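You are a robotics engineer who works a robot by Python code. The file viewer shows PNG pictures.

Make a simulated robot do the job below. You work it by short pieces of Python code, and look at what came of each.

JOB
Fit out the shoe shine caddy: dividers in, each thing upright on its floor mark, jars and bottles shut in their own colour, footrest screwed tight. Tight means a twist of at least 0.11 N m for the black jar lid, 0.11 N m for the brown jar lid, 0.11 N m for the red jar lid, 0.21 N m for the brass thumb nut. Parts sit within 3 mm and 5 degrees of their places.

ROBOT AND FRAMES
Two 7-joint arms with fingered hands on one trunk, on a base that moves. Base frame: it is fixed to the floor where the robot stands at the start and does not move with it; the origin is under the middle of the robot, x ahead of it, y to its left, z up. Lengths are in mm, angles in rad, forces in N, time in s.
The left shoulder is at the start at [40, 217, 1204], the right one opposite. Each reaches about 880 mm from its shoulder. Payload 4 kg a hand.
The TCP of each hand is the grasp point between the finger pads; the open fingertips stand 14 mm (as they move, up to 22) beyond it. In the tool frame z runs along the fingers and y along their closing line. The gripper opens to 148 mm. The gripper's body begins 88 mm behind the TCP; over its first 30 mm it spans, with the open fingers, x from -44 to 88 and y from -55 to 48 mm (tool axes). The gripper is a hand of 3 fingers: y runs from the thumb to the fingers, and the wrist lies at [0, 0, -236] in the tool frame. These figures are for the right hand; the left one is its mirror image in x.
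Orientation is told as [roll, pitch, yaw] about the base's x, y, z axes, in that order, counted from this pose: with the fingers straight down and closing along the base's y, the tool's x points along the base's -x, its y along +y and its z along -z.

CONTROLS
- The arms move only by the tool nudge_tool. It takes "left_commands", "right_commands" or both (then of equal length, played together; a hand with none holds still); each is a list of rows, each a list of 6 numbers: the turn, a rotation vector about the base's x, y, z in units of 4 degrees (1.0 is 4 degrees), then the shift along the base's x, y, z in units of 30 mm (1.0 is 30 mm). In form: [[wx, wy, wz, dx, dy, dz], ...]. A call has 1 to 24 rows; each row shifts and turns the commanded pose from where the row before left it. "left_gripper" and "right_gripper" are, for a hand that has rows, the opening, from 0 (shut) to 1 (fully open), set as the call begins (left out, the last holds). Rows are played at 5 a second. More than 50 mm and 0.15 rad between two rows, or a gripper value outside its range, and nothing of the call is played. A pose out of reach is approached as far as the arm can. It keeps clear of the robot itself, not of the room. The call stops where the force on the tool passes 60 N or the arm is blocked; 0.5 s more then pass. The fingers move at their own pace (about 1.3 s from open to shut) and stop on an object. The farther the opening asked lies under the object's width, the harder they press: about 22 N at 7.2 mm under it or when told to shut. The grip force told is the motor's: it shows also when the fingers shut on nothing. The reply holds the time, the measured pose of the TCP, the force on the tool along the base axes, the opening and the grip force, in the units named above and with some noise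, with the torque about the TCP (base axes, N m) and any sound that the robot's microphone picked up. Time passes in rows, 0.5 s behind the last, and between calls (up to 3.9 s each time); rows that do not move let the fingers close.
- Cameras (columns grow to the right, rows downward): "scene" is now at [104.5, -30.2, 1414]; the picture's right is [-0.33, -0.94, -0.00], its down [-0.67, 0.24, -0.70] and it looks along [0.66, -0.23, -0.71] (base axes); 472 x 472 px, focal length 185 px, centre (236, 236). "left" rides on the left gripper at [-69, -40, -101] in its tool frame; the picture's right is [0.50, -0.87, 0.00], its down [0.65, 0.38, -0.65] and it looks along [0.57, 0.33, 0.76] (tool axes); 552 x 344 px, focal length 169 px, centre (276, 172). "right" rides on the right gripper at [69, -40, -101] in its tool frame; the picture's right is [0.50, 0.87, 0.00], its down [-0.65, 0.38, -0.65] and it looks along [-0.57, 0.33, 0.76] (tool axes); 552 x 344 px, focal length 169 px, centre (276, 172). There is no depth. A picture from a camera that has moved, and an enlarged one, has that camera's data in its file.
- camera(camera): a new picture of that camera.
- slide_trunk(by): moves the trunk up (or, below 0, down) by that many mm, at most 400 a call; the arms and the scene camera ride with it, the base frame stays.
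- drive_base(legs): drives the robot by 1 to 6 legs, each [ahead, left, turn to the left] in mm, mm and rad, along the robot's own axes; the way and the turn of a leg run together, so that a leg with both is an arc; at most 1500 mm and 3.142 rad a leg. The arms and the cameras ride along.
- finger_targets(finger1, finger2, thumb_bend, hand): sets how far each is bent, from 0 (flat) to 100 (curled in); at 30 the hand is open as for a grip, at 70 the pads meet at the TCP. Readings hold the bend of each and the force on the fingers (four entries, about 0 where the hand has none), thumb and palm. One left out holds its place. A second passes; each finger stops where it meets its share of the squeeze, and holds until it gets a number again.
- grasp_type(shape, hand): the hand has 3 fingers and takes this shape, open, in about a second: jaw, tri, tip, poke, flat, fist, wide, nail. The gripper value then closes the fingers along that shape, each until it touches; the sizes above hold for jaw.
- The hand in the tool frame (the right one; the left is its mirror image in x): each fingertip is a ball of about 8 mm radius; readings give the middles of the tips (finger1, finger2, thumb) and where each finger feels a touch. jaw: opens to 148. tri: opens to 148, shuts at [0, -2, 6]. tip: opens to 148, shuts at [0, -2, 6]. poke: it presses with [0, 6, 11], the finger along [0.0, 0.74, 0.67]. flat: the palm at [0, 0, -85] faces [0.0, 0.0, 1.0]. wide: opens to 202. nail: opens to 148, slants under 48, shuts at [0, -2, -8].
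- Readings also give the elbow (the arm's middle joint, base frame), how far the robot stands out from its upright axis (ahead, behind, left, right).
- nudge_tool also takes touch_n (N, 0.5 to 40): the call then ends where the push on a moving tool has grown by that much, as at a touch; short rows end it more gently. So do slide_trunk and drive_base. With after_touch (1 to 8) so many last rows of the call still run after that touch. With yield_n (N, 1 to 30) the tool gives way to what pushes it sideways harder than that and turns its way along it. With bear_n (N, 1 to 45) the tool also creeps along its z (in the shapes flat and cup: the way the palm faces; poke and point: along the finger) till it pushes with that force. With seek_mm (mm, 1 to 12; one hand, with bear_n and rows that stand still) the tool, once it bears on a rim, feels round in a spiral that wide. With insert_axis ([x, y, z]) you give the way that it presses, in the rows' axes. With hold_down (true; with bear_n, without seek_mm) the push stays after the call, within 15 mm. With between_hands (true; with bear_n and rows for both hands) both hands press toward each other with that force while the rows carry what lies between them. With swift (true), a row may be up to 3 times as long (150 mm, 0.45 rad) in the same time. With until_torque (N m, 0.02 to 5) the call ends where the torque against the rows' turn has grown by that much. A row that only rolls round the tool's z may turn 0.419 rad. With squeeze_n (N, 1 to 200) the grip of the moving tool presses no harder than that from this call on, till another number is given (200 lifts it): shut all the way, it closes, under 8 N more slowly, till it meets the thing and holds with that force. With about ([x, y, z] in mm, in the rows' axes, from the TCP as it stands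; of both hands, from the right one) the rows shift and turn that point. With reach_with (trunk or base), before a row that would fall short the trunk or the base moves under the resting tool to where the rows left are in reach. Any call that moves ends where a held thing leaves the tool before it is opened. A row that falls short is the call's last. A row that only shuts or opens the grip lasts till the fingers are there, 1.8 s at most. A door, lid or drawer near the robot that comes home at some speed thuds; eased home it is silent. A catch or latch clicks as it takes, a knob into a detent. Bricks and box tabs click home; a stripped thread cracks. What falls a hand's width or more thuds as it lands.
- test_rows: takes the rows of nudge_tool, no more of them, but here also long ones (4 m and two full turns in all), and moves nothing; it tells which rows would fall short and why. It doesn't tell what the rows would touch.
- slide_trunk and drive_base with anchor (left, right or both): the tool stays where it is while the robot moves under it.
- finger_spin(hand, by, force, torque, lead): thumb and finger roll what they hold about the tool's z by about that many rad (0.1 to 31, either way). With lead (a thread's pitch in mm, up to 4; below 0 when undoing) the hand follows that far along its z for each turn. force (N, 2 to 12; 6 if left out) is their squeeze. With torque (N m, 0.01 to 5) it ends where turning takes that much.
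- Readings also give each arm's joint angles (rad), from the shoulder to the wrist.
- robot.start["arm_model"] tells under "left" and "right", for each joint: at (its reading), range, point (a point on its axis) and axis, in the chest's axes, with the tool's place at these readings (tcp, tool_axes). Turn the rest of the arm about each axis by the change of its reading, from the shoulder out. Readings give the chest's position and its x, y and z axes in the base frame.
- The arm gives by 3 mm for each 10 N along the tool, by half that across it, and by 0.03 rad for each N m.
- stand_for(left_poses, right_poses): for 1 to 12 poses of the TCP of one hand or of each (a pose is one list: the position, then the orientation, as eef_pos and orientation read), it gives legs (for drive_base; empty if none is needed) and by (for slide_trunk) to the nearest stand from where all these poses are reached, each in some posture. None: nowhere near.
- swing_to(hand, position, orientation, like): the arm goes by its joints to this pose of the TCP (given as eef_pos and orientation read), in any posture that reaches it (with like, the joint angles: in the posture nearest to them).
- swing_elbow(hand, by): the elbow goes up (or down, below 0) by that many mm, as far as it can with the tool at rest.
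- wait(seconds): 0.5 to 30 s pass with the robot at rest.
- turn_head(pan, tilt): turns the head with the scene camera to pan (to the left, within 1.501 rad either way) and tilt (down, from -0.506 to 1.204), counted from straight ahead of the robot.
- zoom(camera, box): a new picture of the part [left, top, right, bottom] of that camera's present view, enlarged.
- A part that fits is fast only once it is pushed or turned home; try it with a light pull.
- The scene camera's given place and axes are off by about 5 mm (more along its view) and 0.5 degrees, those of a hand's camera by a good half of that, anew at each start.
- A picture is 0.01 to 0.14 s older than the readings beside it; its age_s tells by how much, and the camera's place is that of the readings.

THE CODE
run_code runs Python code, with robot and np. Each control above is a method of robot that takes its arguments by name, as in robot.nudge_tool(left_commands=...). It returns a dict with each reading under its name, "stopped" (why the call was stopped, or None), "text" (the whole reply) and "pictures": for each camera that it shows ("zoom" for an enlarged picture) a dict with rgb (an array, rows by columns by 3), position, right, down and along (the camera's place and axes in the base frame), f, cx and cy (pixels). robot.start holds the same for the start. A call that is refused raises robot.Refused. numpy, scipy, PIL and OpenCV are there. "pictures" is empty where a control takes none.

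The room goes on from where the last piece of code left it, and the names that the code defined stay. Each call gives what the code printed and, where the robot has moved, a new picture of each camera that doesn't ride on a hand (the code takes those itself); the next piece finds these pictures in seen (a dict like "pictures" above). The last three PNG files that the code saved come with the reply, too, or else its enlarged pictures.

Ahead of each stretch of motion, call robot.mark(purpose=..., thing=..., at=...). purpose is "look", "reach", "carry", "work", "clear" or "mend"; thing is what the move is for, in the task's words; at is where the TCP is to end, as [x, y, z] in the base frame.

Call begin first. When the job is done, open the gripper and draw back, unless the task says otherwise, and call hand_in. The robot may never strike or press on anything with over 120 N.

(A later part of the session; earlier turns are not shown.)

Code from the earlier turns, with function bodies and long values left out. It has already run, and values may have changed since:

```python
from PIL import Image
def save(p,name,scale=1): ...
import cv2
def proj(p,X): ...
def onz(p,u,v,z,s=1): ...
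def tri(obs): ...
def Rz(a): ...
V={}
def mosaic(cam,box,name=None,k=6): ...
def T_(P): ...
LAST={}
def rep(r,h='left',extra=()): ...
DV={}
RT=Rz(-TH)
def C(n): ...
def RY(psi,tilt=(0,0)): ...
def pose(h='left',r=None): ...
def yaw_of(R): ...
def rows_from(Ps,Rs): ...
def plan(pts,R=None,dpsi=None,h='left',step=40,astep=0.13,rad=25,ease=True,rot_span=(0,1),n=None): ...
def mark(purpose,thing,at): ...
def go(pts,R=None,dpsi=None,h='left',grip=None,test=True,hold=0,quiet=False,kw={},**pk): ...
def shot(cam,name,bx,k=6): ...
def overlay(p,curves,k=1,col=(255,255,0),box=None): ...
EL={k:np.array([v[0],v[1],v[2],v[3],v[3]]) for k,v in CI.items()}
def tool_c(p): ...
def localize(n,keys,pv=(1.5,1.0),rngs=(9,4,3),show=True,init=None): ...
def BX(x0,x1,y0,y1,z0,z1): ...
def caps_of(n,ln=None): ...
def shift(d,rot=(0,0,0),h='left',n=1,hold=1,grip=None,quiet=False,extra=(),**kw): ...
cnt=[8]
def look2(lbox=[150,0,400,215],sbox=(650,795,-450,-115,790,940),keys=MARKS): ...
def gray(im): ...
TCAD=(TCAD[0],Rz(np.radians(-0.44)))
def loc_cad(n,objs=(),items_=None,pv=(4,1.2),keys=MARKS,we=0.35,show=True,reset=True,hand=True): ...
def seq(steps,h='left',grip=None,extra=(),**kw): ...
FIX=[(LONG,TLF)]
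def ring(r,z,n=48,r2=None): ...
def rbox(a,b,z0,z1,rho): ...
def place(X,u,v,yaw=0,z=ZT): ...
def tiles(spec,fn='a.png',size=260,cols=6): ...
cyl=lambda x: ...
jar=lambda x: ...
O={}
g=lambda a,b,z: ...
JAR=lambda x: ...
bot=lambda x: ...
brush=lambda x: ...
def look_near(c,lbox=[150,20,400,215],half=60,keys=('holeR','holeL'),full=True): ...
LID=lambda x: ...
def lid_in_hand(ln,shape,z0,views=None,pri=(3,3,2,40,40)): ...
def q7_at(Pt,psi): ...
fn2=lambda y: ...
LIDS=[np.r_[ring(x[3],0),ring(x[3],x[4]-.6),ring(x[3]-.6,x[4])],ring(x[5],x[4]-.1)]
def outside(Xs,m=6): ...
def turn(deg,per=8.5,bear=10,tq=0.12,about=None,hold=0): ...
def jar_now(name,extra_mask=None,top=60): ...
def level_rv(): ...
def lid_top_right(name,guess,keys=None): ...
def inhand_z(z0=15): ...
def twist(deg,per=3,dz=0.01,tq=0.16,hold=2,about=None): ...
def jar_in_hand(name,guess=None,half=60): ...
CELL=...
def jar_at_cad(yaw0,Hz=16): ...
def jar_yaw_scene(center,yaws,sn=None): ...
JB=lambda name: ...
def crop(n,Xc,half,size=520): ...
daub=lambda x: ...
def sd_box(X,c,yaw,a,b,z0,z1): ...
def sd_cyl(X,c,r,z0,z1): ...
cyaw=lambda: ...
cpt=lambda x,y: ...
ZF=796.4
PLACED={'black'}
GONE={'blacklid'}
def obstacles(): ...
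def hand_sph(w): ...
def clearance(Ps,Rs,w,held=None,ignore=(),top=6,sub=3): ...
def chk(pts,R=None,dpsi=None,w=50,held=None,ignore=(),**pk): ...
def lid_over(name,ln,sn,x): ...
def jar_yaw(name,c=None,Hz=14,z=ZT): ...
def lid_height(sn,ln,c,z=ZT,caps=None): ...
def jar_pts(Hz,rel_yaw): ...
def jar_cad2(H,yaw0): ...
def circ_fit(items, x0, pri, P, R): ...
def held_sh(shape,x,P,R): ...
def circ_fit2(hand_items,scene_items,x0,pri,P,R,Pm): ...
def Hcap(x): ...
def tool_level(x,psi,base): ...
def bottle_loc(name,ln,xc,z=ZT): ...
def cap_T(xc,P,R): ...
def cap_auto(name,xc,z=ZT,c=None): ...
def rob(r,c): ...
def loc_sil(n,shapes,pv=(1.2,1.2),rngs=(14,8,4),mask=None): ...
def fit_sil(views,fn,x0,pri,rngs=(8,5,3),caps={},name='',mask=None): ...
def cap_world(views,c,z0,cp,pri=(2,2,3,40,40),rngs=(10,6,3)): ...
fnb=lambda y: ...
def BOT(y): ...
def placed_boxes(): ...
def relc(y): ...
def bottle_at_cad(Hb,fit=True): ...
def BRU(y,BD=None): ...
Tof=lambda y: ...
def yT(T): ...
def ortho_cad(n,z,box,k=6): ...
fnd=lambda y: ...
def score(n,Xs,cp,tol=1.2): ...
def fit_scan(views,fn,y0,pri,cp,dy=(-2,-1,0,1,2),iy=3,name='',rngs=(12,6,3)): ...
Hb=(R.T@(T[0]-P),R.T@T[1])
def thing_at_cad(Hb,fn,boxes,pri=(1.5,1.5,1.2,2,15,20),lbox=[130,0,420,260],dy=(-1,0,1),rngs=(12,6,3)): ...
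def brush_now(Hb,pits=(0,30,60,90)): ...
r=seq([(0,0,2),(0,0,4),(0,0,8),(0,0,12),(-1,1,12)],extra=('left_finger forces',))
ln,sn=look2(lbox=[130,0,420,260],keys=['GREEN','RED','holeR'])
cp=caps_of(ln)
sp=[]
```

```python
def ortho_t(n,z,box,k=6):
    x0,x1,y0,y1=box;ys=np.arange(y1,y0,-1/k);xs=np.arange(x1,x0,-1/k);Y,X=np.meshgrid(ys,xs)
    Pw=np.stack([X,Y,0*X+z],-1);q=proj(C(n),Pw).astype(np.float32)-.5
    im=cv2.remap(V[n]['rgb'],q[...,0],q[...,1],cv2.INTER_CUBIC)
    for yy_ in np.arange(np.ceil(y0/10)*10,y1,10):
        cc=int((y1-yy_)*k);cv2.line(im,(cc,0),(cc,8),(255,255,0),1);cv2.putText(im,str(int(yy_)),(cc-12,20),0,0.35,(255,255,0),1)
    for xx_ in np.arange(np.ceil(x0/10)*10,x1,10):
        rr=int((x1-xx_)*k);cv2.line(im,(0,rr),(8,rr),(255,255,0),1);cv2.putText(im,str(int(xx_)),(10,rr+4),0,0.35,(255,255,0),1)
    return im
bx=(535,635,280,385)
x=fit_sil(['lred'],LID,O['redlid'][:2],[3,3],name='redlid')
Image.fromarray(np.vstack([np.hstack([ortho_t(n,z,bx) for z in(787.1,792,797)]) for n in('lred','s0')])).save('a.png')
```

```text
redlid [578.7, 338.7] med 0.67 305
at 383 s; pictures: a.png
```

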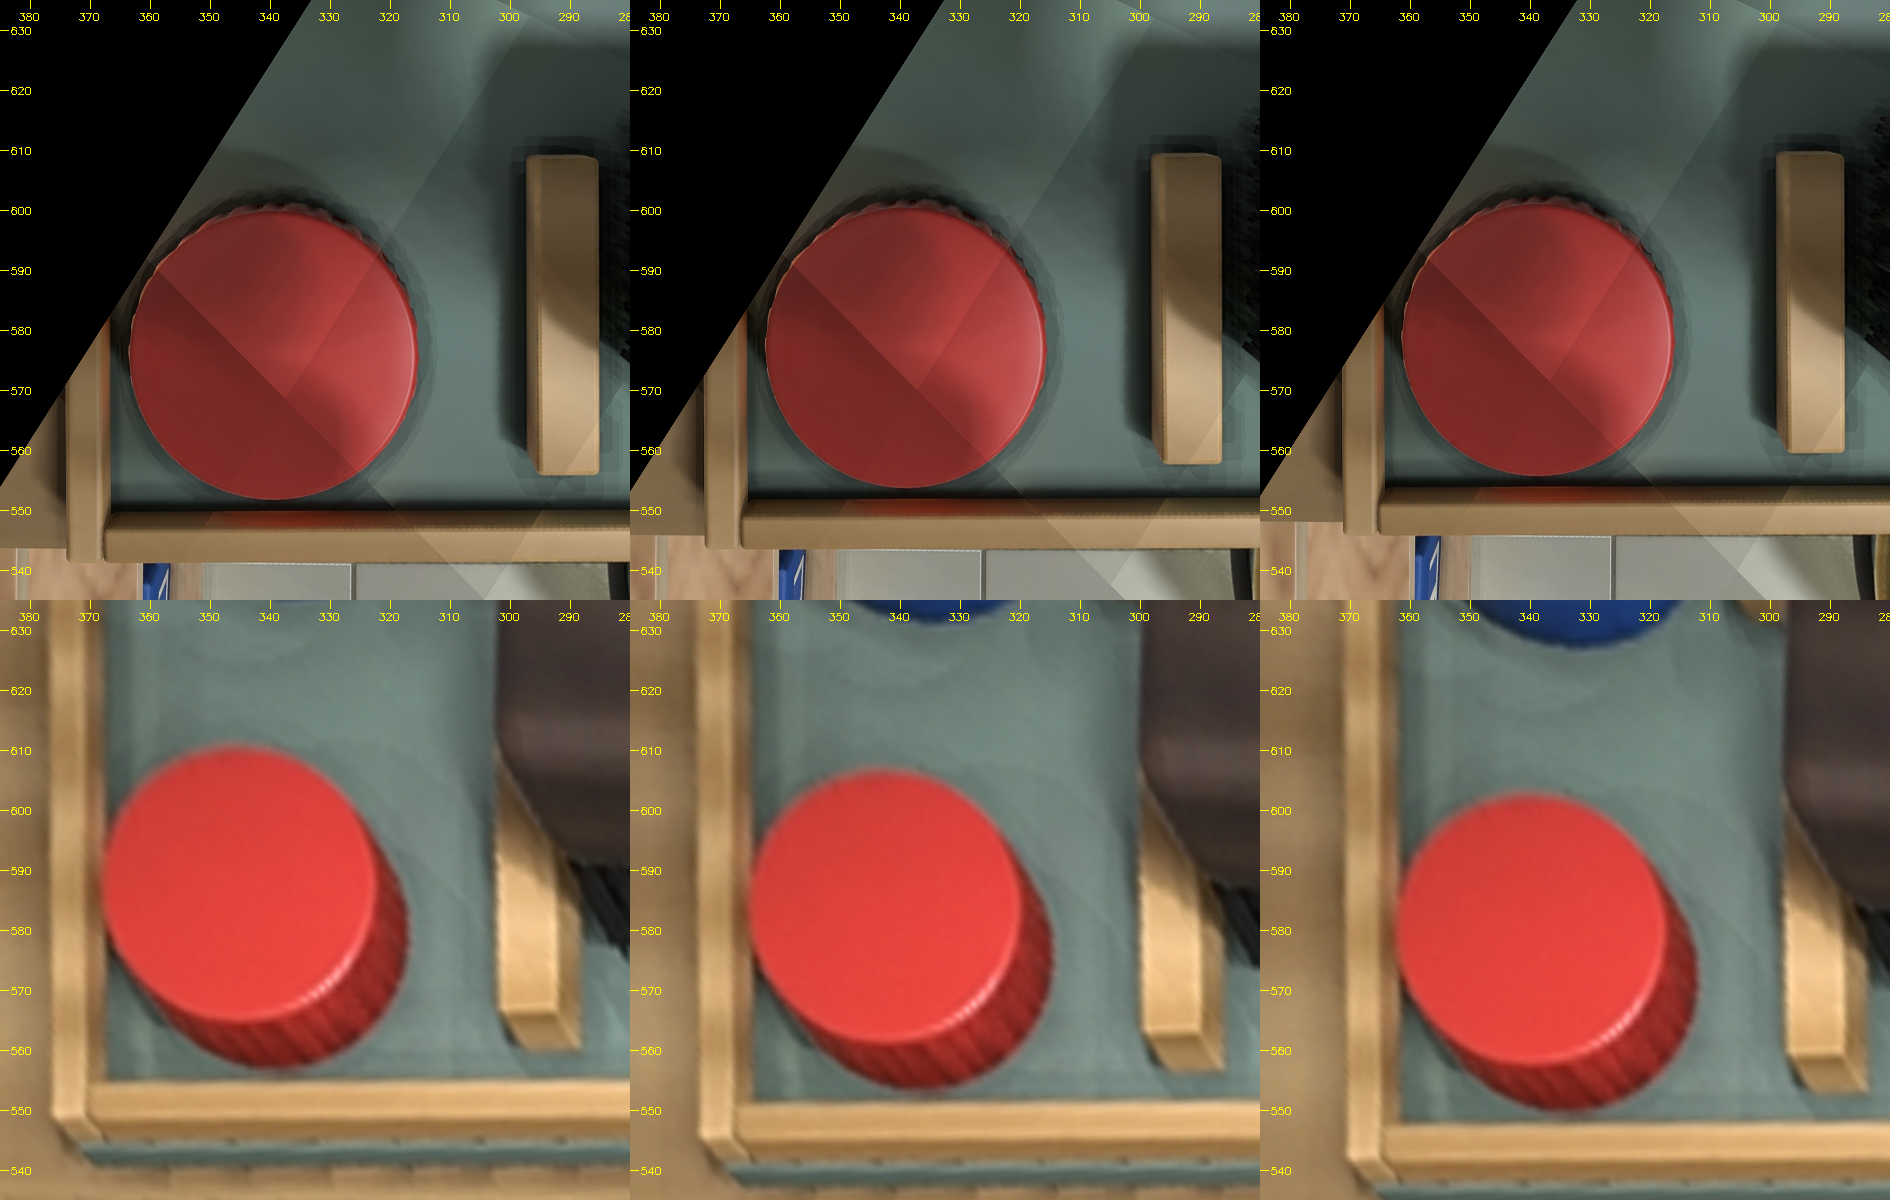

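```python
O['redlid'][:2]=[579.7,339.4];c=O['redlid']
pts=[(655,-300,900),(622,-170,905),(612,-30,900),(590,250,865),(580.3,336,835),(580.2,339,821)]
pk=dict(step=42,rad=40)
chk(pts,RY(108),None,60,**pk)
mark('reach','red jar lid',(580,339,802))
r=go(pts,RY(108),grip=48,hold=1,**pk)
ln,sn=look_near((580,339,800),lbox=[190,20,370,215],full=False)
P,R=loc_sil(ln,LID(c),pv=(1.2,0.6));print(P,yaw_of(R),level_rv(),LAST['left_fingertips'],T_(LAST['left_elbow']))
Image.fromarray(overlay(C(ln),[],0.6)).save('a.png')
tiles([(ln,LID(c)),(sn,LID(c))],fn='b.png',size=400,cols=2)
```

```text
clear: [('bars', 6.5, [580, 339, 821]), ('redlid', 12.7, [580, 339, 821]), ('rim', 15.2, [580, 339, 821]), ('post+1', 16.7, [621, -149, 904]), ('dark', 21.1, [686, -349, 879]), ('pale', 26.1, [686, -349, 879])] 19 rows
t 388.3 stop None | left uvz [580.2 337.7 822.2] rpy [0.06, 0.0, 107.67] F [-1.   0.2 -0.4] Tq [-0.003, 0.032, 0.0] w 47.9 gf 0.0
l141 loc [ 0.4 -0.1 -0.  -0.2 -0.7 -0.8] med 0.4 202 tool [579.9 338.8 822.1]
[579.9 338.8 822.1] 107.81923944198175 [ 0.  -0.1  0. ] [[-28.3, 15.4, 6.1], [26.6, 16.3, 5.6], [0.0, -32.0, 6.0]] [ 438.1  370.7 1299.2]
at 388 s; pictures: scene, a.png, b.png
```

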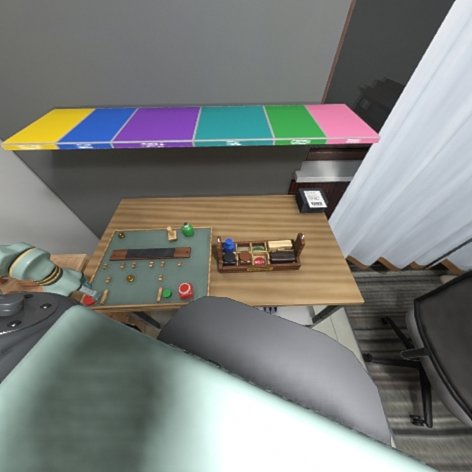

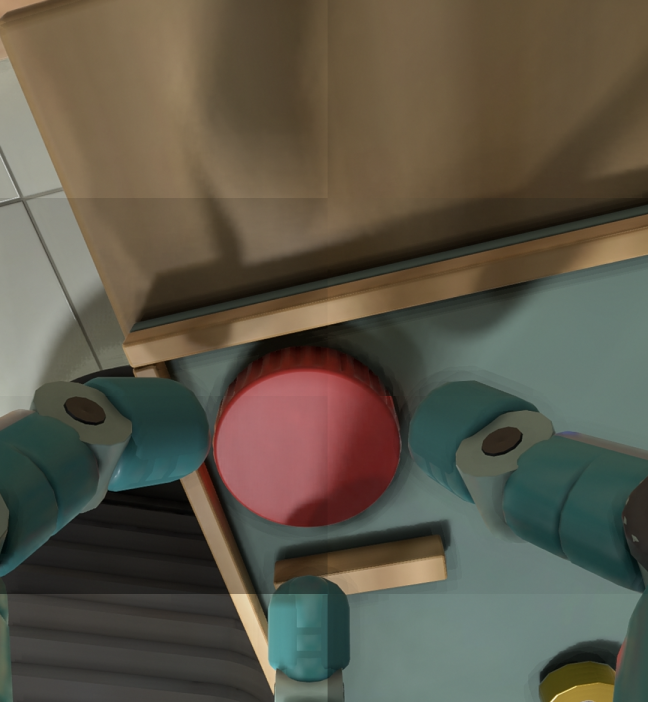

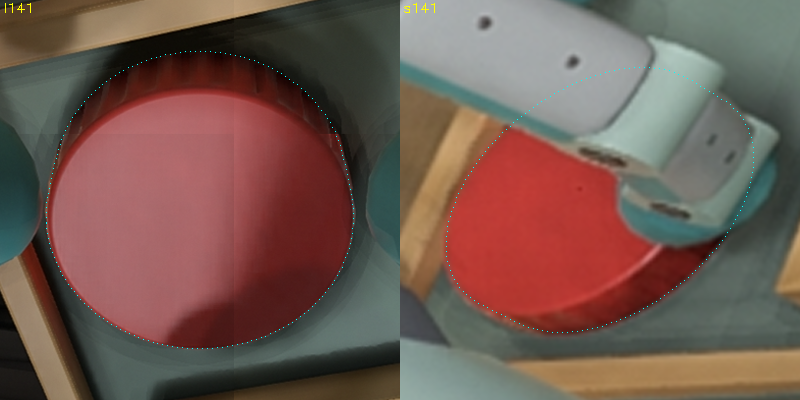

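```python
r=seq([(0.1,0.3,-6),(0,0,-6),(0,0,-3.5)],touch_n=3,extra=('left_touch',))
r=seq([(0,0,-1),(0,0,-1.2),(0,0,-1.2),(0,0,-1),(0,0,-1),(0,0,-1)],grip=44.5,touch_n=2.5,extra=('left_touch','left_finger forces','left_fingertips'))
cnt[0]+=1;ln='l%d'%cnt[0];m=mosaic('left',[190,60,370,215],ln);m['state']=dict(LAST)
x,P,R=lid_in_hand(ln,LIDS,15,[],pri=(3,3,3,10,10));save(m,'b.png',0.7)
```

```text
t 389.4 stop None | left uvz [579.3 339.5 807.6] rpy [0.11, -0.11, 107.84] F [-0.5 -0.6 -0.2] Tq [0.02, 0.03, 0.01] w 47.9 gf 0.1
    left_touch None
t 390.8 stop None | left uvz [581.3 339.  802.8] rpy [0.17, -0.06, 107.73] F [-0.   0.9  1.4] Tq [-0.013, 0.005, 0.03] w 43.8 gf 0.0
    left_touch [None, [37.2, 19.6, 5.9], None]
    left_finger forces [0.0, 0.5, 0.0, 0.0, 0.0, 0.0]
    left_fingertips [[-25.7, 15.1, 6.1], [26.4, 15.5, 5.8], [-0.3, -30.1, 5.6]]
in hand [1.0, -0.0, 15.9, -1.3, 12.3] med 0.4 359
at 391 s; pictures: scene, a.png, b.png
```

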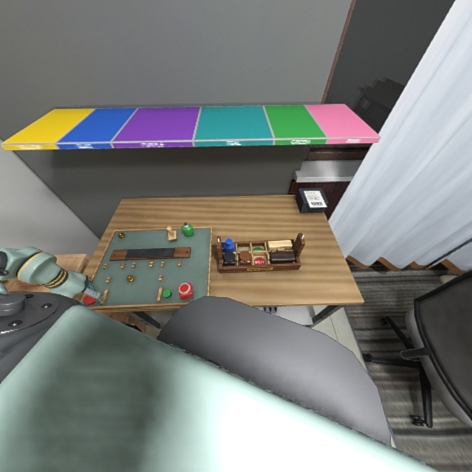

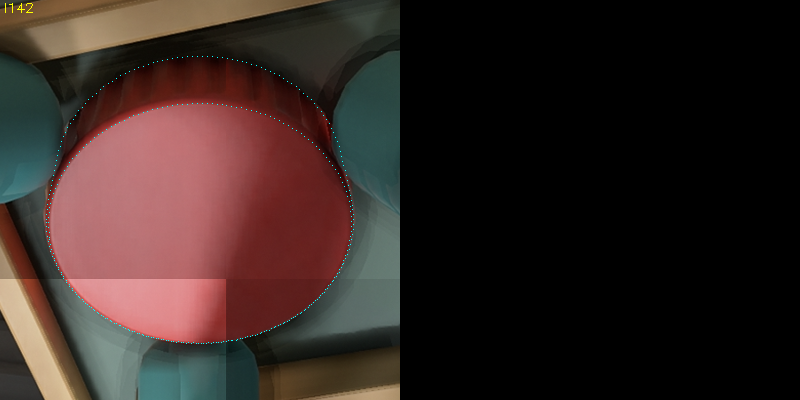

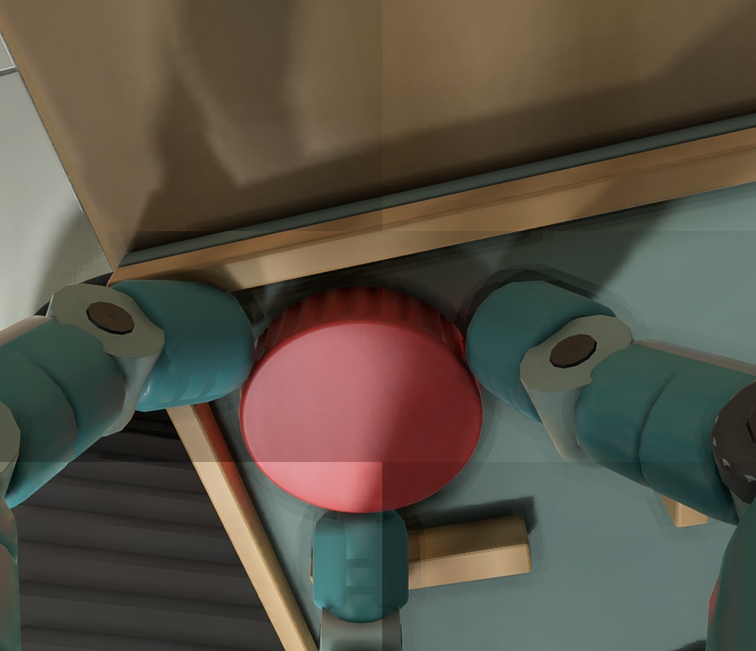

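```python
r=shift((0,0.2,-0.3),hold=2,grip=0,squeeze_n=22,extra=('left_fingertips','left_finger forces','left_touch'))
x=inhand_z(15)
cnt[0]+=1;sn='s%d'%cnt[0];shot('scene',sn,(545,900,-450,370,785,860));localize(sn,('holeR','holeL','GREEN','RED'))
yr=fit_scan([sn],JAR,O['red'],[3,3,3],(),dy=(-2,-1,0,1,2),iy=2,name='red',rngs=(8,5,3));O['red']=yr
f=lambda y:BRU(y,O['pale'][3:]);yy=fit_scan([sn],f,[*cpt(33,-91.5),ZF-0.8,0.6,0,0],[2,2,.3,2,2,2],(),dy=(-3,-2,-1,0,1,2),rngs=(8,5,3));print('pale',relc(yy))
f2=lambda y:BRU(y,O['dark'][3:]);y2=fit_scan([sn],f2,[*cpt(-24,-90.5),ZF,0.6,0,0],[2,2,.3,2,2,2],(),dy=(-2,-1,0,1,2),rngs=(8,5,3));print('dark',relc(y2))
tiles([(sn,JAR(yr)),(sn,f(yy)),(sn,f2(y2))],fn='b.png',size=500,cols=3)
for ps in (190,200,210): print(ps,q7_at((586.5,-6.7,850),ps))
```

```text
t 391.6 stop None | left uvz [581.3 339.4 802.3] rpy [0.17, -0.06, 107.73] F [-0.7 -0.9  0.9] Tq [0.001, 0.022, 0.01] w 40.7 gf 22.0
    left_fingertips [[-22.5, 13.9, 5.2], [24.2, 14.0, 4.3], [0.0, -26.6, 5.6]]
    left_finger forces [17.6, 18.0, 0.0, 0.0, 18.4, 0.0]
    left_touch [[-19.1, 10.1, 6.6], [20.0, 11.2, 5.0], [0.8, -21.8, 5.2]]
in hand [1.2, 0.5, 14.8, -23.9, 0.8] med 0.32 223
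s144 {'holeR': 24, 'holeL': 24, 'GREEN': 28, 'RED': 29} rms 0.3 [-0.1 -0.1  0.2  0.1  0.  -0.1]
red 111 [586.6, -6.7, 10.0]
 80 [761.2, -374.4, 795.6, 2.3, -1.6, -0.2]
pale [ 33.2 -91.5  -0.8   1.7  -0.1  -0. ]
 62 [703.6, -374.2, 796.5, -0.7, 0.3, -0.3]
dark [-24.3 -90.7   0.1  -1.3   0.   -0. ]
190 ([0.97, 1.15, -1.63, 2.39, -2.67, 1.62, 2.97], np.float64(0.0))
200 ([0.67, 1.13, -1.26, 2.39, -2.75, 1.79, 2.98], np.float64(0.0))
210 ([0.43, 1.08, -0.95, 2.39, -2.84, 1.96, 2.98], np.float64(0.004))
at 392 s; pictures: scene, a.png, b.png
```

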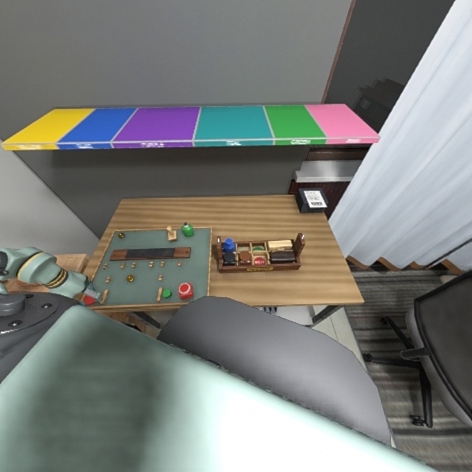

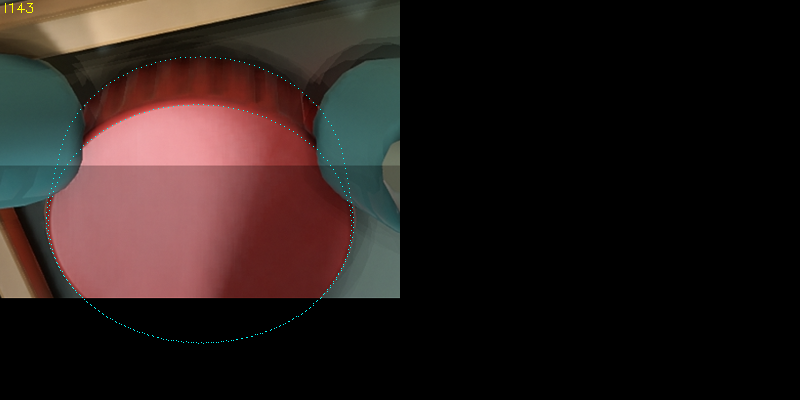

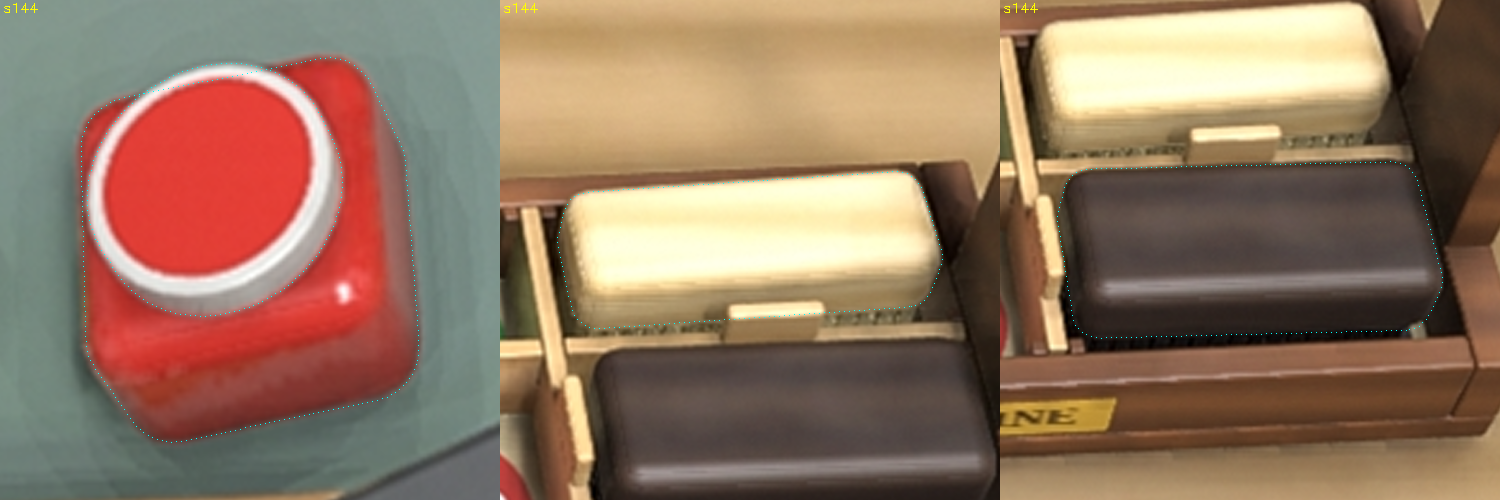

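```python
c=O['red'];held=np.r_[ring(22.6,15),ring(22.6,3)]
off=RY(200)@[1.0,0.4,0]
pts=[(582,337,835),(600,200,868),(592,30,870),(c[0]-off[0],c[1]-off[1],862)]
pk=dict(rot_span=(0.1,0.97),astep=0.14,step=35,rad=30)
chk(pts,RY(200),92,41,held=held,ignore=('redlid','rim'),**pk)
mark('carry','red jar lid',(c[0],c[1],849))
r=go(pts,RY(200),92,hold=1,**pk);print(r['left_joint angles'])
ln,sn=look_near((c[0],c[1],850),lbox=[190,40,370,215],full=False);cp=caps_of(ln)
x,P,R=lid_in_hand(ln,LIDS,15,[],pri=(3,3,3,15,15))
lc,y=lid_over('red',ln,sn,x)
```

```text
clear: [('bars', -2.6, [581, 339, 802]), ('red', 9.0, [586, -7, 862]), ('greencap', 46.1, [589, 11, 866]), ('nut1', 49.6, [595, 241, 858]), ('foot', 104.6, [581, 339, 802]), ('post+1', 112.2, [586, -7, 862])] 15 rows
t 396.1 stop None | left uvz [584.6  -6.5 859.8] rpy [0.23, 0.0, -159.97] F [-0.5 -0.   0.3] Tq [0.0, 0.0, 0.0] w 40.7 gf 22.2
[0.716, 1.166, -1.285, 2.438, -2.726, 1.791, 3.004]
in hand [2.1, 0.7, 15.2, -19.4, -30.7] med 0.37 309
l145 loc [ 0.3 -0.6 -0.2 -1.5 -1.1  0.1] med 0.64 221 tool [585.6  -7.9 859.6]
lid in scene [587.0, -7.0] med 0.62 33
lid by hand cam [587.8  -7.8 844.4] jar [586.6  -6.7  10. ]
at 396 s; pictures: scene, a.png
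```

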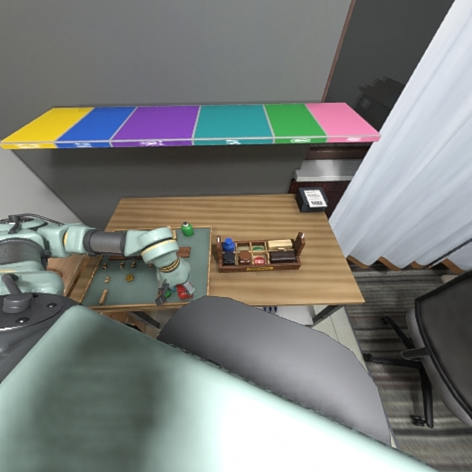

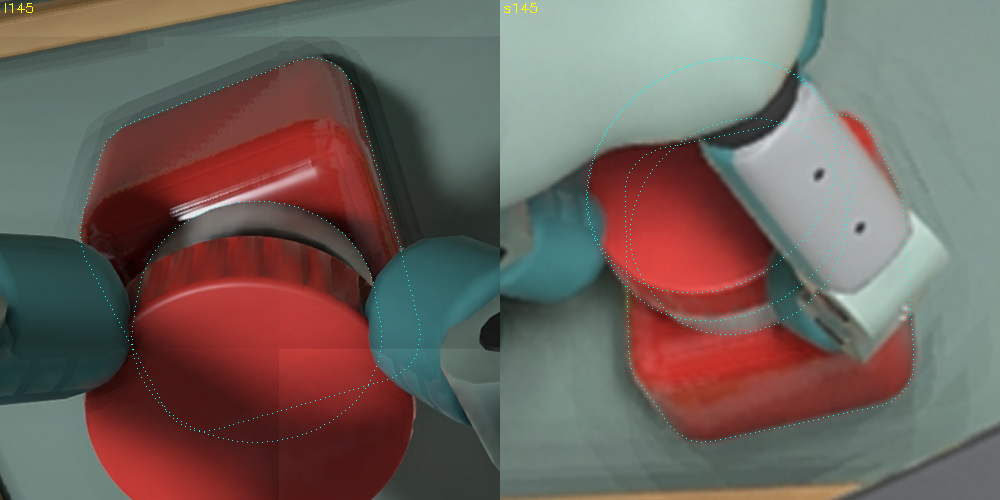

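```python
r=seq([(-0.7,0.7,-3),(0,0,-3),(0,0,-2),(0,0,-1.5),(0,0,-1.5),(0,0,-1.5),(0,0,-1.5),(0,0,-1)],touch_n=5,extra=('left_finger forces',))
ln,sn=look_near((c[0],c[1],850),lbox=[190,40,370,215],full=False)
x,P,R=lid_in_hand(ln,LIDS,15,[],pri=(3,3,3,30,30));lc,y=lid_over('red',ln,sn,x)
```

```text
t 398.5 stop stopped in row 8 (left hand): the force on the tool changed by as much as was asked; the commanded pose now lies on the row's line, as far along as the tool got | left uvz [584.2  -6.5 848.3] rpy [0.23, -0.11, -159.97] F [-0.1  1.5  2.7] Tq [-0.042, 0.047, 0.01] w 41.1 gf 22.3
    left_finger forces [20.5, 21.6, 0.0, 0.1, 21.4, 0.0]
in hand [2.3, 0.5, 15.0, -13.9, -20.1] med 0.31 306
l146 loc [-0.1 -0.3 -0.1 -0.9  0.   0.7] med 0.95 140 tool [584.8  -7.8 848.4]
lid in scene [585.0, -7.6] med 0.46 32
lid by hand cam [587.1  -7.5 833.5] jar [586.6  -6.7  10. ]
at 398 s; pictures: scene, a.png
```

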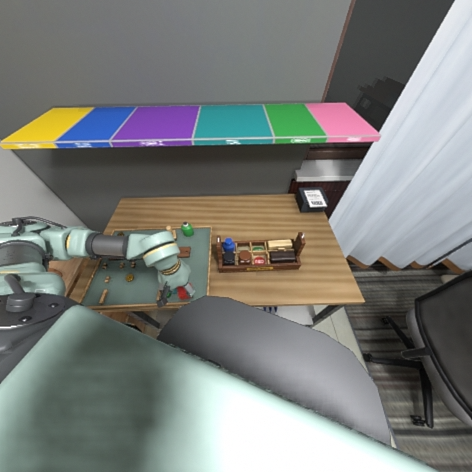

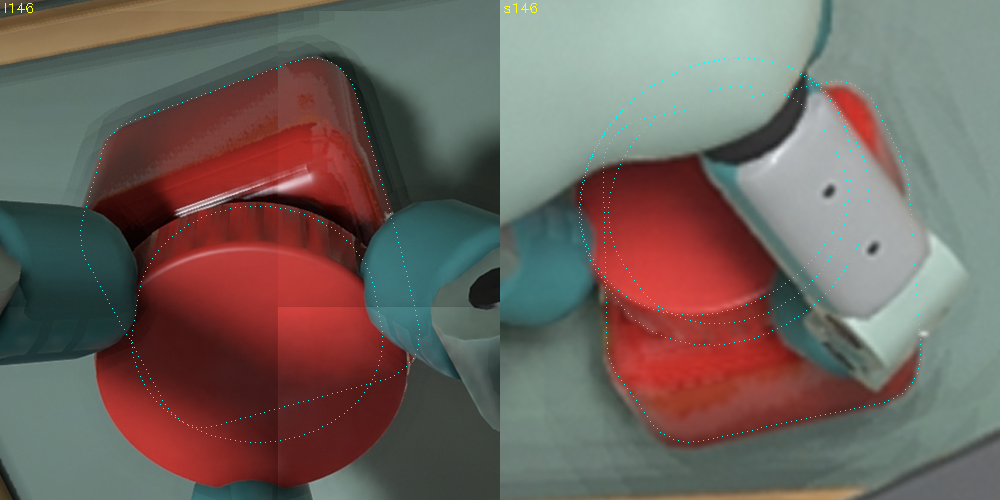

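```python
mark('work','red jar lid',(587,-7,845))
ab=[float(a) for a in RT.T@(R@[2.1,0.5,0])]
st=[(0,0,-0.7,0,0,-4)]+[(0,0,-0.13,0,0,-14.6)]*22
try:
    r=seq(st,until_torque=0.09,about=ab,extra=('left_finger forces','left_joint angles'))
except robot.Refused as e:
    print('REF',e)
    r=seq([(0,0,-0.7,0,0,-4)]+[(0,0,-0.075,0,0,-8.5)]*23,until_torque=0.09,about=ab,extra=('left_finger forces','left_joint angles'))
x,P,R=jar_yaw('red',Hz=14)
```

```text
t 403.7 stop None | left uvz [586.3  -7.5 845.1] rpy [0.17, 0.11, -125.24] F [1.  0.7 2.9] Tq [-0.055, -0.024, 0.03] w 41.3 gf 22.3
    left_finger forces [19.6, 22.4, 0.0, 0.1, 20.7, 0.1]
    left_joint angles [1.431, 1.08, -2.224, 2.409, -2.627, 1.346, -2.236]
in hand [2.0, 0.7, 14.9, -2.2, -26.4] med 0.46 309
jar (np.int64(89), array([587.6,  -7. ,   0.4])) lid [587.9  -7.1 831.1] psi -125.2156960419415
at 404 s; pictures: scene, a.png
```

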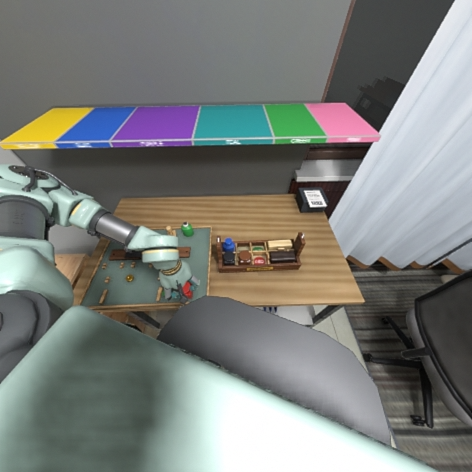

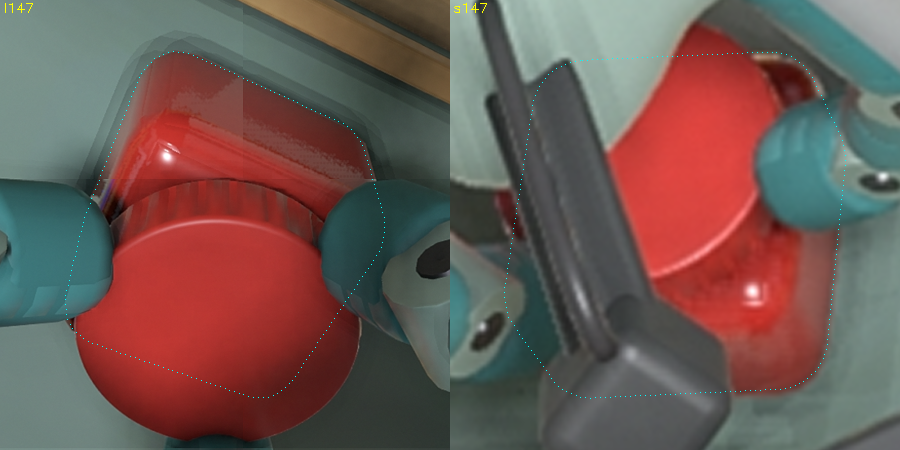

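```python
GONE.add('redlid');P,R=pose();Hj=np.array([2.0,0.7,14.9])
held=(jar_pts(14.9,0.4))@R+[2,0.7,0]
cR=cpt(*CELL['RED']);psi1=yaw_of(R)+270+0.2;off=RY(psi1)@[2,0.7,0];print(psi1)
pts=[(592,-12,872),(612,-110,900),(635,-240,914),(690,-287,914),(cR[0]-off[0],cR[1]-off[1],908)]
pk=dict(rot_span=(0.06,0.97),astep=0.25,step=30,rad=35)
chk(pts,RY(psi1),270.2,41,held=held,ignore=('red','rim'),**pk)
Ps,Rs=plan(pts,RY(psi1),270.2,**pk);print(robot.test_rows(left_commands=rows_from(Ps,Rs)[:24])['text'])
```

```text
144.96122684062988
clear: [('brown', 12.3, [664, -265, 914]), ('tabs', 14.1, [702, -286, 908]), ('dark', 19.8, [702, -286, 908]), ('caddy', 24.1, [702, -286, 908]), ('pale', 27.2, [702, -286, 908]), ('black', 29.3, [624, -176, 907])] 23 rows
every row is in reach
left fingertips at the last pose, as now bent (base frame): [[508.0, -527.0, 903.0], [532.0, -566.0, 903.0], [554.0, -525.0, 903.0]]
at 404 s; pictures: scene
```

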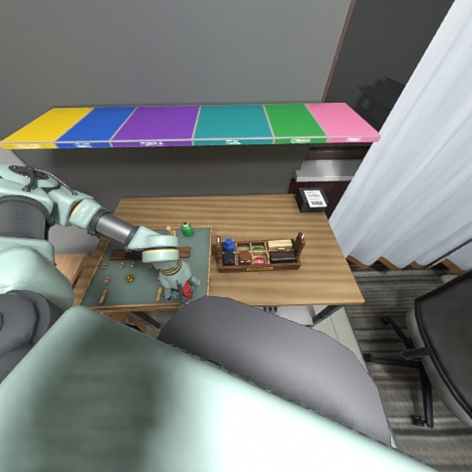

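```python
mark('carry','red jar',(*pts[-1][:2],863))
r=seq([(0,0,3),(0,0,5),(0.5,-0.5,6),(0,0,0),(0,0,0),(0,0,0)],extra=('left_mean force',))
cnt[0]+=1;ln='l%d'%cnt[0];m=mosaic('left',[190,20,360,200],ln);m['state']=dict(LAST);P,R=tool_c(C(ln));lc=P+R@Hj
sh=[place(rbox(47.2,47.2,0,42,7.8),lc[0],lc[1],0.4,lc[2]-44)];s_=score(ln,sh,caps_of(ln),2.5);print(s_);tiles([(ln,sh)],fn='b.png',size=400,cols=1)
assert r['left_mean force'][2]<-0.6
pts[0]=(594,-16,880);pk['rot_span']=(0,1)
try:
    r=go(pts,RY(psi1),270.2,hold=1,**pk)
except robot.Refused as e:
    print('REF',e);pk['astep']=0.149;r=go(pts,RY(psi1),270.2,hold=1,**pk)
print(r['left_joint angles'])
def jar_cad2(H,yaw0,hl=42.3):
    ks=[k for k in('GREEN','RED') if k in EL]
    ln,sn=look2(keys=ks+['holeR']);P,R=tool_c(C(ln));lc=P+R@H
    blk=([BX(-24,24,-24,24,0,54)],(lc-[0,0,hl],Rz(np.radians(yaw0))))
    loc_cad(ln,[blk]+placed_boxes()+FIX,pv=(1.2,1.2),keys=ks);cp=caps_of(ln);P,R=tool_c(C(ln));lc=P+R@H
    sh=[X+lc for X in LIDS]+[place(rbox(47.2,47.2,0,42,7.8),lc[0],lc[1],yaw0,lc[2]-hl)]
    tiles([(ln,sh),(sn,sh)],size=700,cols=2);print('lid in caddy',TCAD[1].T@(lc-TCAD[0]),'tool',P,yaw_of(R));return ln,sn,lc
ln,sn,lc=jar_cad2(Hj,0.6,44)
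```

```text
t 405.1 stop None | left uvz [584.4  -9.3 858.3] rpy [0.0, 0.0, -125.12] F [-0.2 -0.1 -1.8] Tq [-0.001, -0.022, -0.02] w 40.3 gf 21.7
    left_mean force [-0.03, 0.16, -0.63]
48
REF row 2 steps farther than a row can; nothing moved
t 409.1 stop stopped in row 16 (left hand): the held thing left the tool; the commanded pose is now the measured one | left uvz [ 613.9 -124.9  902.2] rpy [-0.11, 0.17, -16.66] F [ 0.2 -0.6  0. ] Tq [-0.005, -0.013, 0.01] w 7.5 gf 0.0
[1.251, 0.822, -1.655, 2.302, -2.503, 1.789, -0.52]
s149 {'GREEN': 28, 'RED': 28} rms 0.13 [-0.   0.1  0.   0.  -0.  -0. ]
l149 [(124, 1.22)] [ 0.1  0.1 -3.5 -0.7 -0.3 -0.2] sd [1.1 1.2 2.8 0.5 0.3 0.5]
lid in caddy [-111.5  162.5   89.5] tool [ 615.6 -123.2  900.9] -16.708628775137598
at 409 s; pictures: scene, b.png, a.png
```

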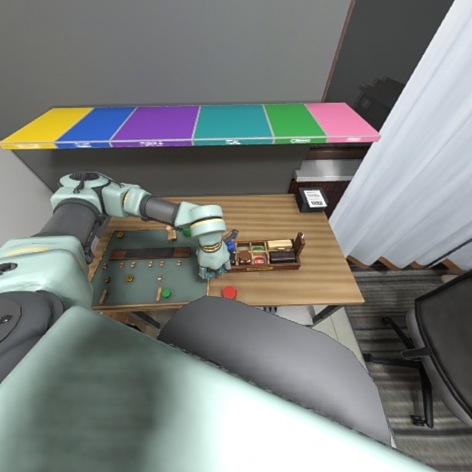

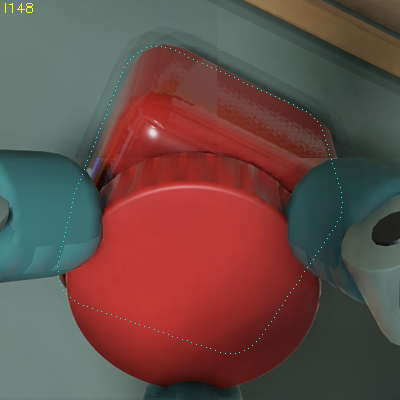

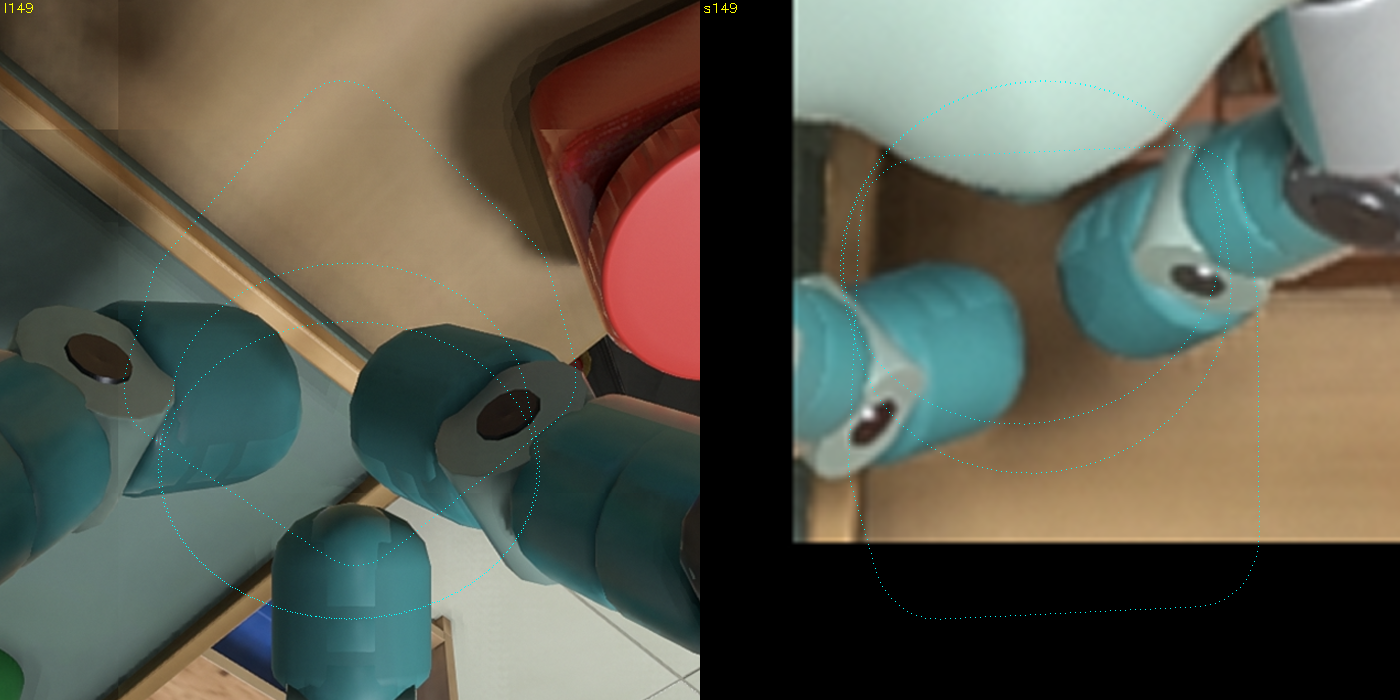

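```python
print([l for l in r['text'].split('\n') if 'heard' in l], r.get('heard'))
m=mosaic('left',[190,20,460,230],'l149b');m['state']=dict(LAST);DV['l149b']=np.zeros(6);save(m,'a.png',0.7)
shot('scene','s149b',(500,800,-450,100,770,900));DV['s149b']=DV['s149'].copy();save(V['s149b'],'b.png',1.2)
```

```text
['heard: thud'] thud
at 409 s; pictures: a.png, b.png
```

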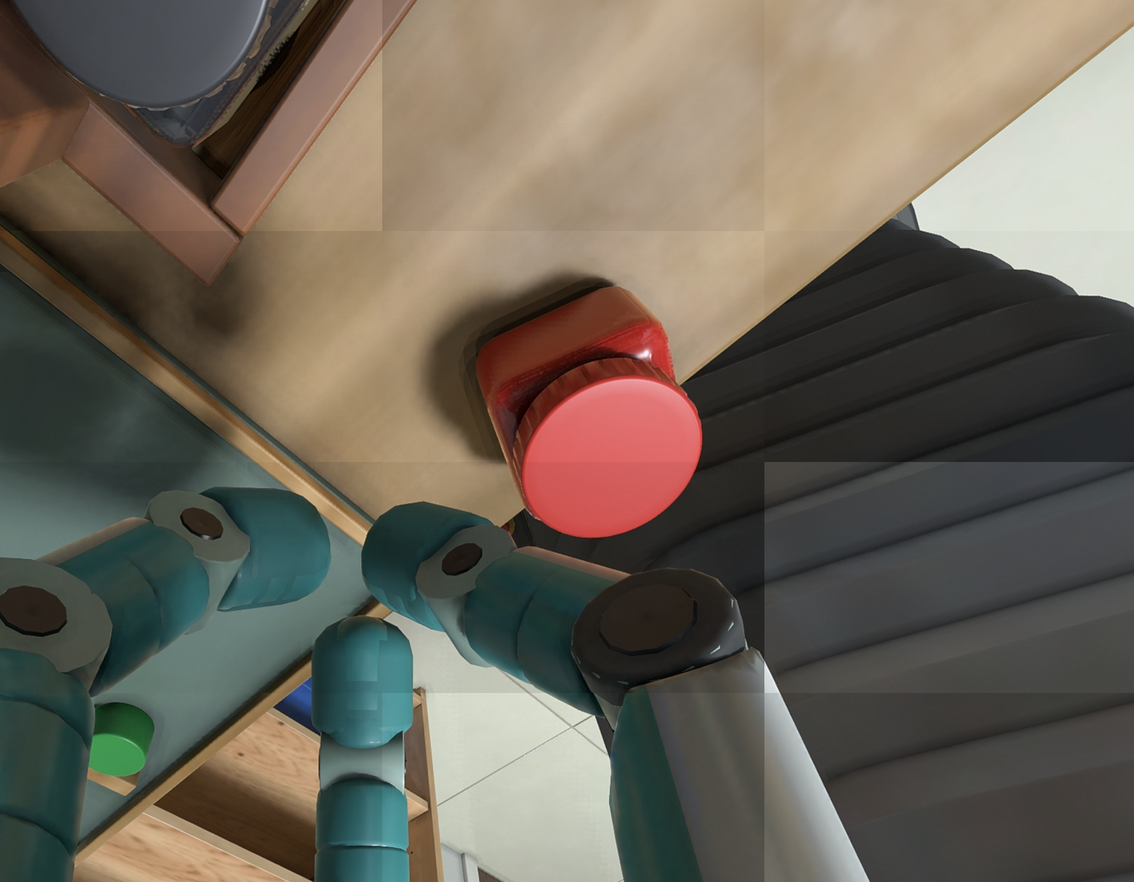

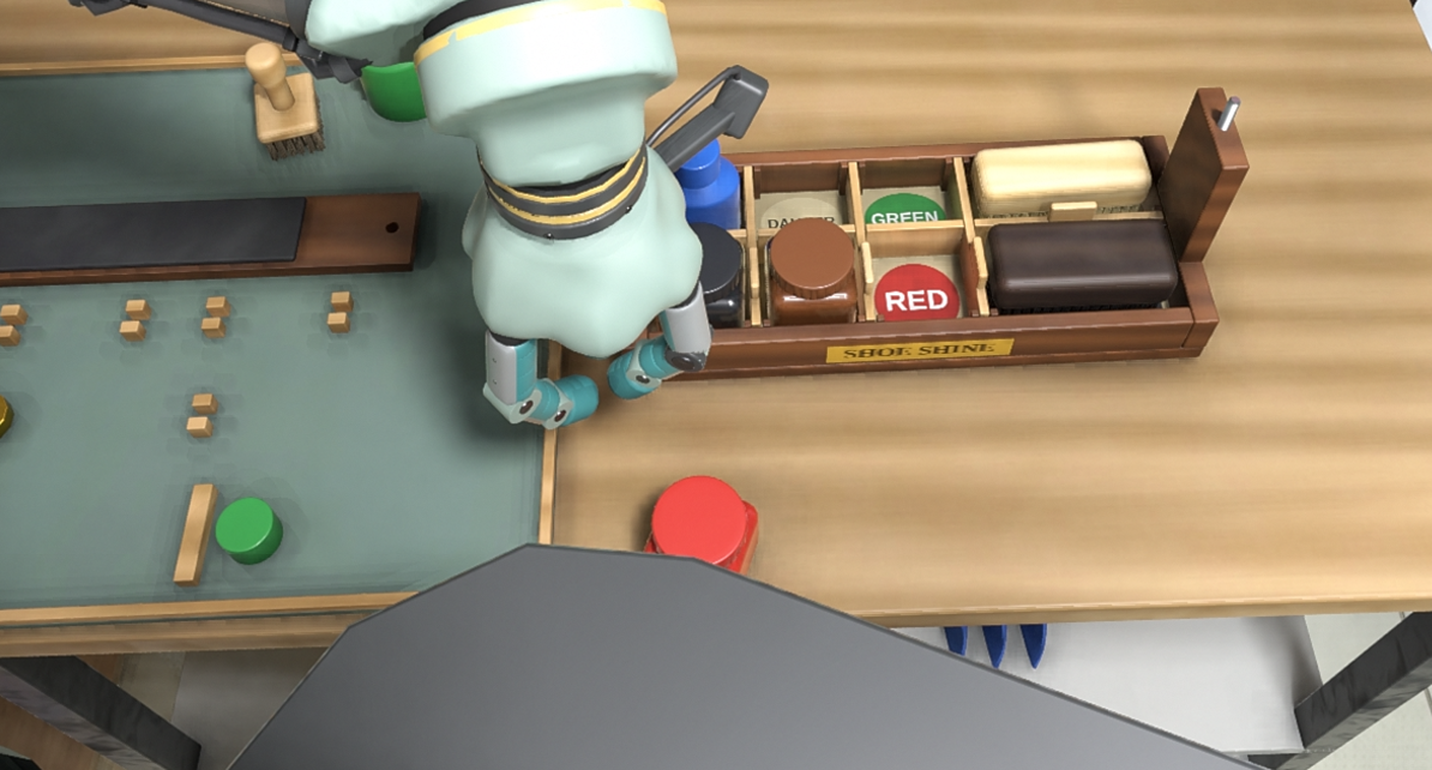

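```python
a,b=C('l149b'),C('s149b')
X,e=tri([(a,612/0.7,457/0.7,1),(b,698/1.2,519/1.2,1)]);print(X,e)
cp=caps_of('l149b')
fn=lambda y:[place(rbox(47.2,47.2,0,42,7.8),y[0],y[1],y[3],y[2])]+[Z+[y[0],y[1],y[2]+y[4]] for Z in LIDS]
y=fit_scan(['l149b'],fn,[X[0],X[1],784,-28,44],[3,3,1.5,3,1],cp,dy=np.arange(-14,15,2),name='red')
y=fit_scan(['l149b','s149b'],fn,y,[3,3,1.5,3,1],cp,dy=(-1,0,1),name='red')
tiles([('l149b',fn(y)),('s149b',fn(y))],size=600,cols=2)
print('edge',onz(b,1000/1.2,607/1.2,784),onz(a,1000/.7,130/.7,784))
for ps in (150,165,180): print(ps,q7_at((y[0],y[1],842),ps),q7_at((*cR,865),ps))
```

```text
[ 565.9 -164.2  836.9] [0.6 0.6]
red 348 [564.2, -163.3, 778.9, -21.7, 45.3]
red 362 [564.2, -163.4, 779.4, -23.1, 44.9]
edge [ 535.5 -310.9  784. ] [ 537.3 -277.1  784. ]
150 ([0.94, 0.64, -1.52, 2.25, -2.84, 2.0, 2.36], np.float64(0.001)) ([1.02, 0.33, -1.24, 1.58, -2.8, 2.08, 1.86], np.float64(0.0))
165 ([0.93, 0.64, -1.52, 2.25, -2.84, 2.0, 2.62], np.float64(0.0)) ([1.01, 0.33, -1.24, 1.58, -2.81, 2.09, 2.12], np.float64(0.0))
180 ([0.93, 0.64, -1.51, 2.25, -2.84, 2.01, 2.88], np.float64(0.0)) ([1.01, 0.33, -1.23, 1.58, -2.82, 2.1, 2.37], np.float64(0.0))
at 409 s; pictures: a.png
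```

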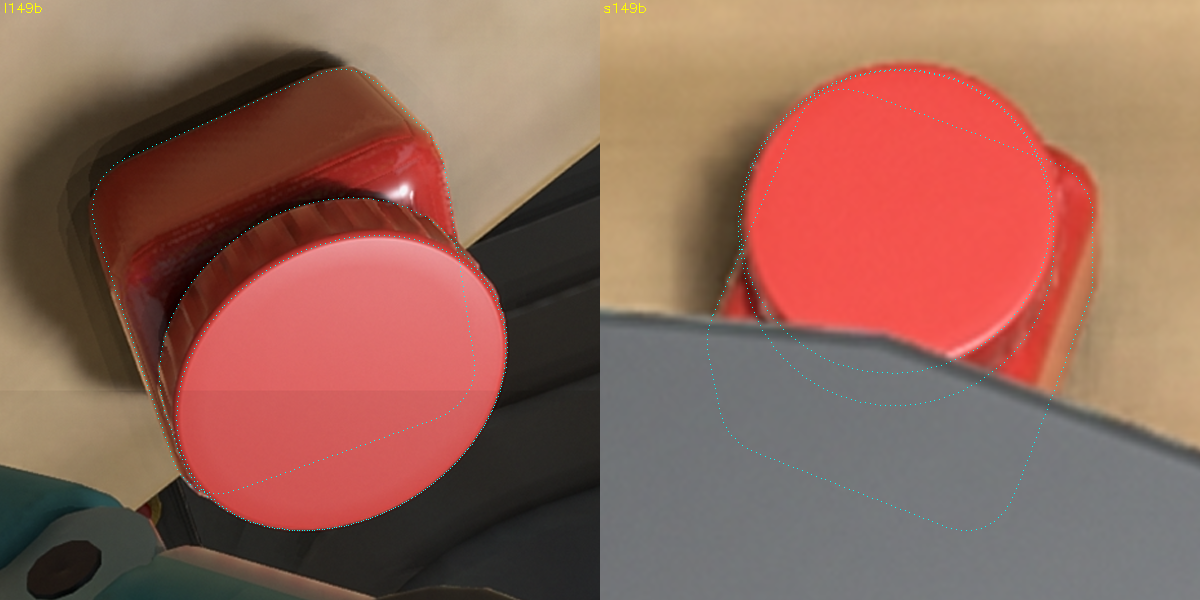

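```python
O['red']=np.array([564.6,-163.4,-23.]);ZJ=779.8;yj=y.copy()
pts=[(590,-143,890),(565,-163,870),(564.6,-163.4,858)]
pk=dict(rot_span=(0,0.98),astep=0.149,step=30,rad=15)
dp=165-yaw_of(pose()[1]);chk(pts,RY(165),dp,56,**pk)
mark('mend','red jar',(564.6,-163.4,838))
r=go(pts,RY(165),dp,grip=56,**pk);print(r['left_joint angles'])
ln,sn=look_near((565,-163,830),lbox=[190,20,370,215],full=False);cp=caps_of(ln)
y=fit_scan([ln],fn,yj,[3,3,3,3,1],cp,dy=(-2,-1,0,1,2),name='red');P,R=tool_c(C(ln));print(P,R.T@(np.array([y[0],y[1],y[2]+y[4]])-P))
x,P,R=lid_in_hand(ln,LIDS,P[2]-y[2]-y[4],[],pri=(3,3,3,30,30))
tiles([(ln,fn(y)),(sn,fn(y))],size=600,cols=2)
```

```text
clear: [('red', 8.0, [565, -163, 858]), ('post+1', 26.8, [614, -125, 902]), ('black', 55.5, [583, -149, 884]), ('caddy', 60.7, [581, -150, 883]), ('rim', 63.9, [565, -163, 858]), ('brown', 74.2, [591, -143, 890])] 24 rows
t 414.5 stop None | left uvz [ 565.3 -162.9  858.5] rpy [-0.06, -0.4, 164.85] F [ 1.3  0.  -0.2] Tq [-0.004, 0.009, -0.01] w 54.4 gf 0.1
[0.948, 0.653, -1.48, 2.297, -2.826, 2.056, 2.599]
red 370 [564.6, -163.9, 783.7, -23.0, 43.2]
[ 565.8 -163.1  858.7] [-0.7  1.1 31.8]
in hand [0.2, 1.7, 32.9, -11.2, 7.2] med 0.4 426
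at 415 s; pictures: scene, a.png
```

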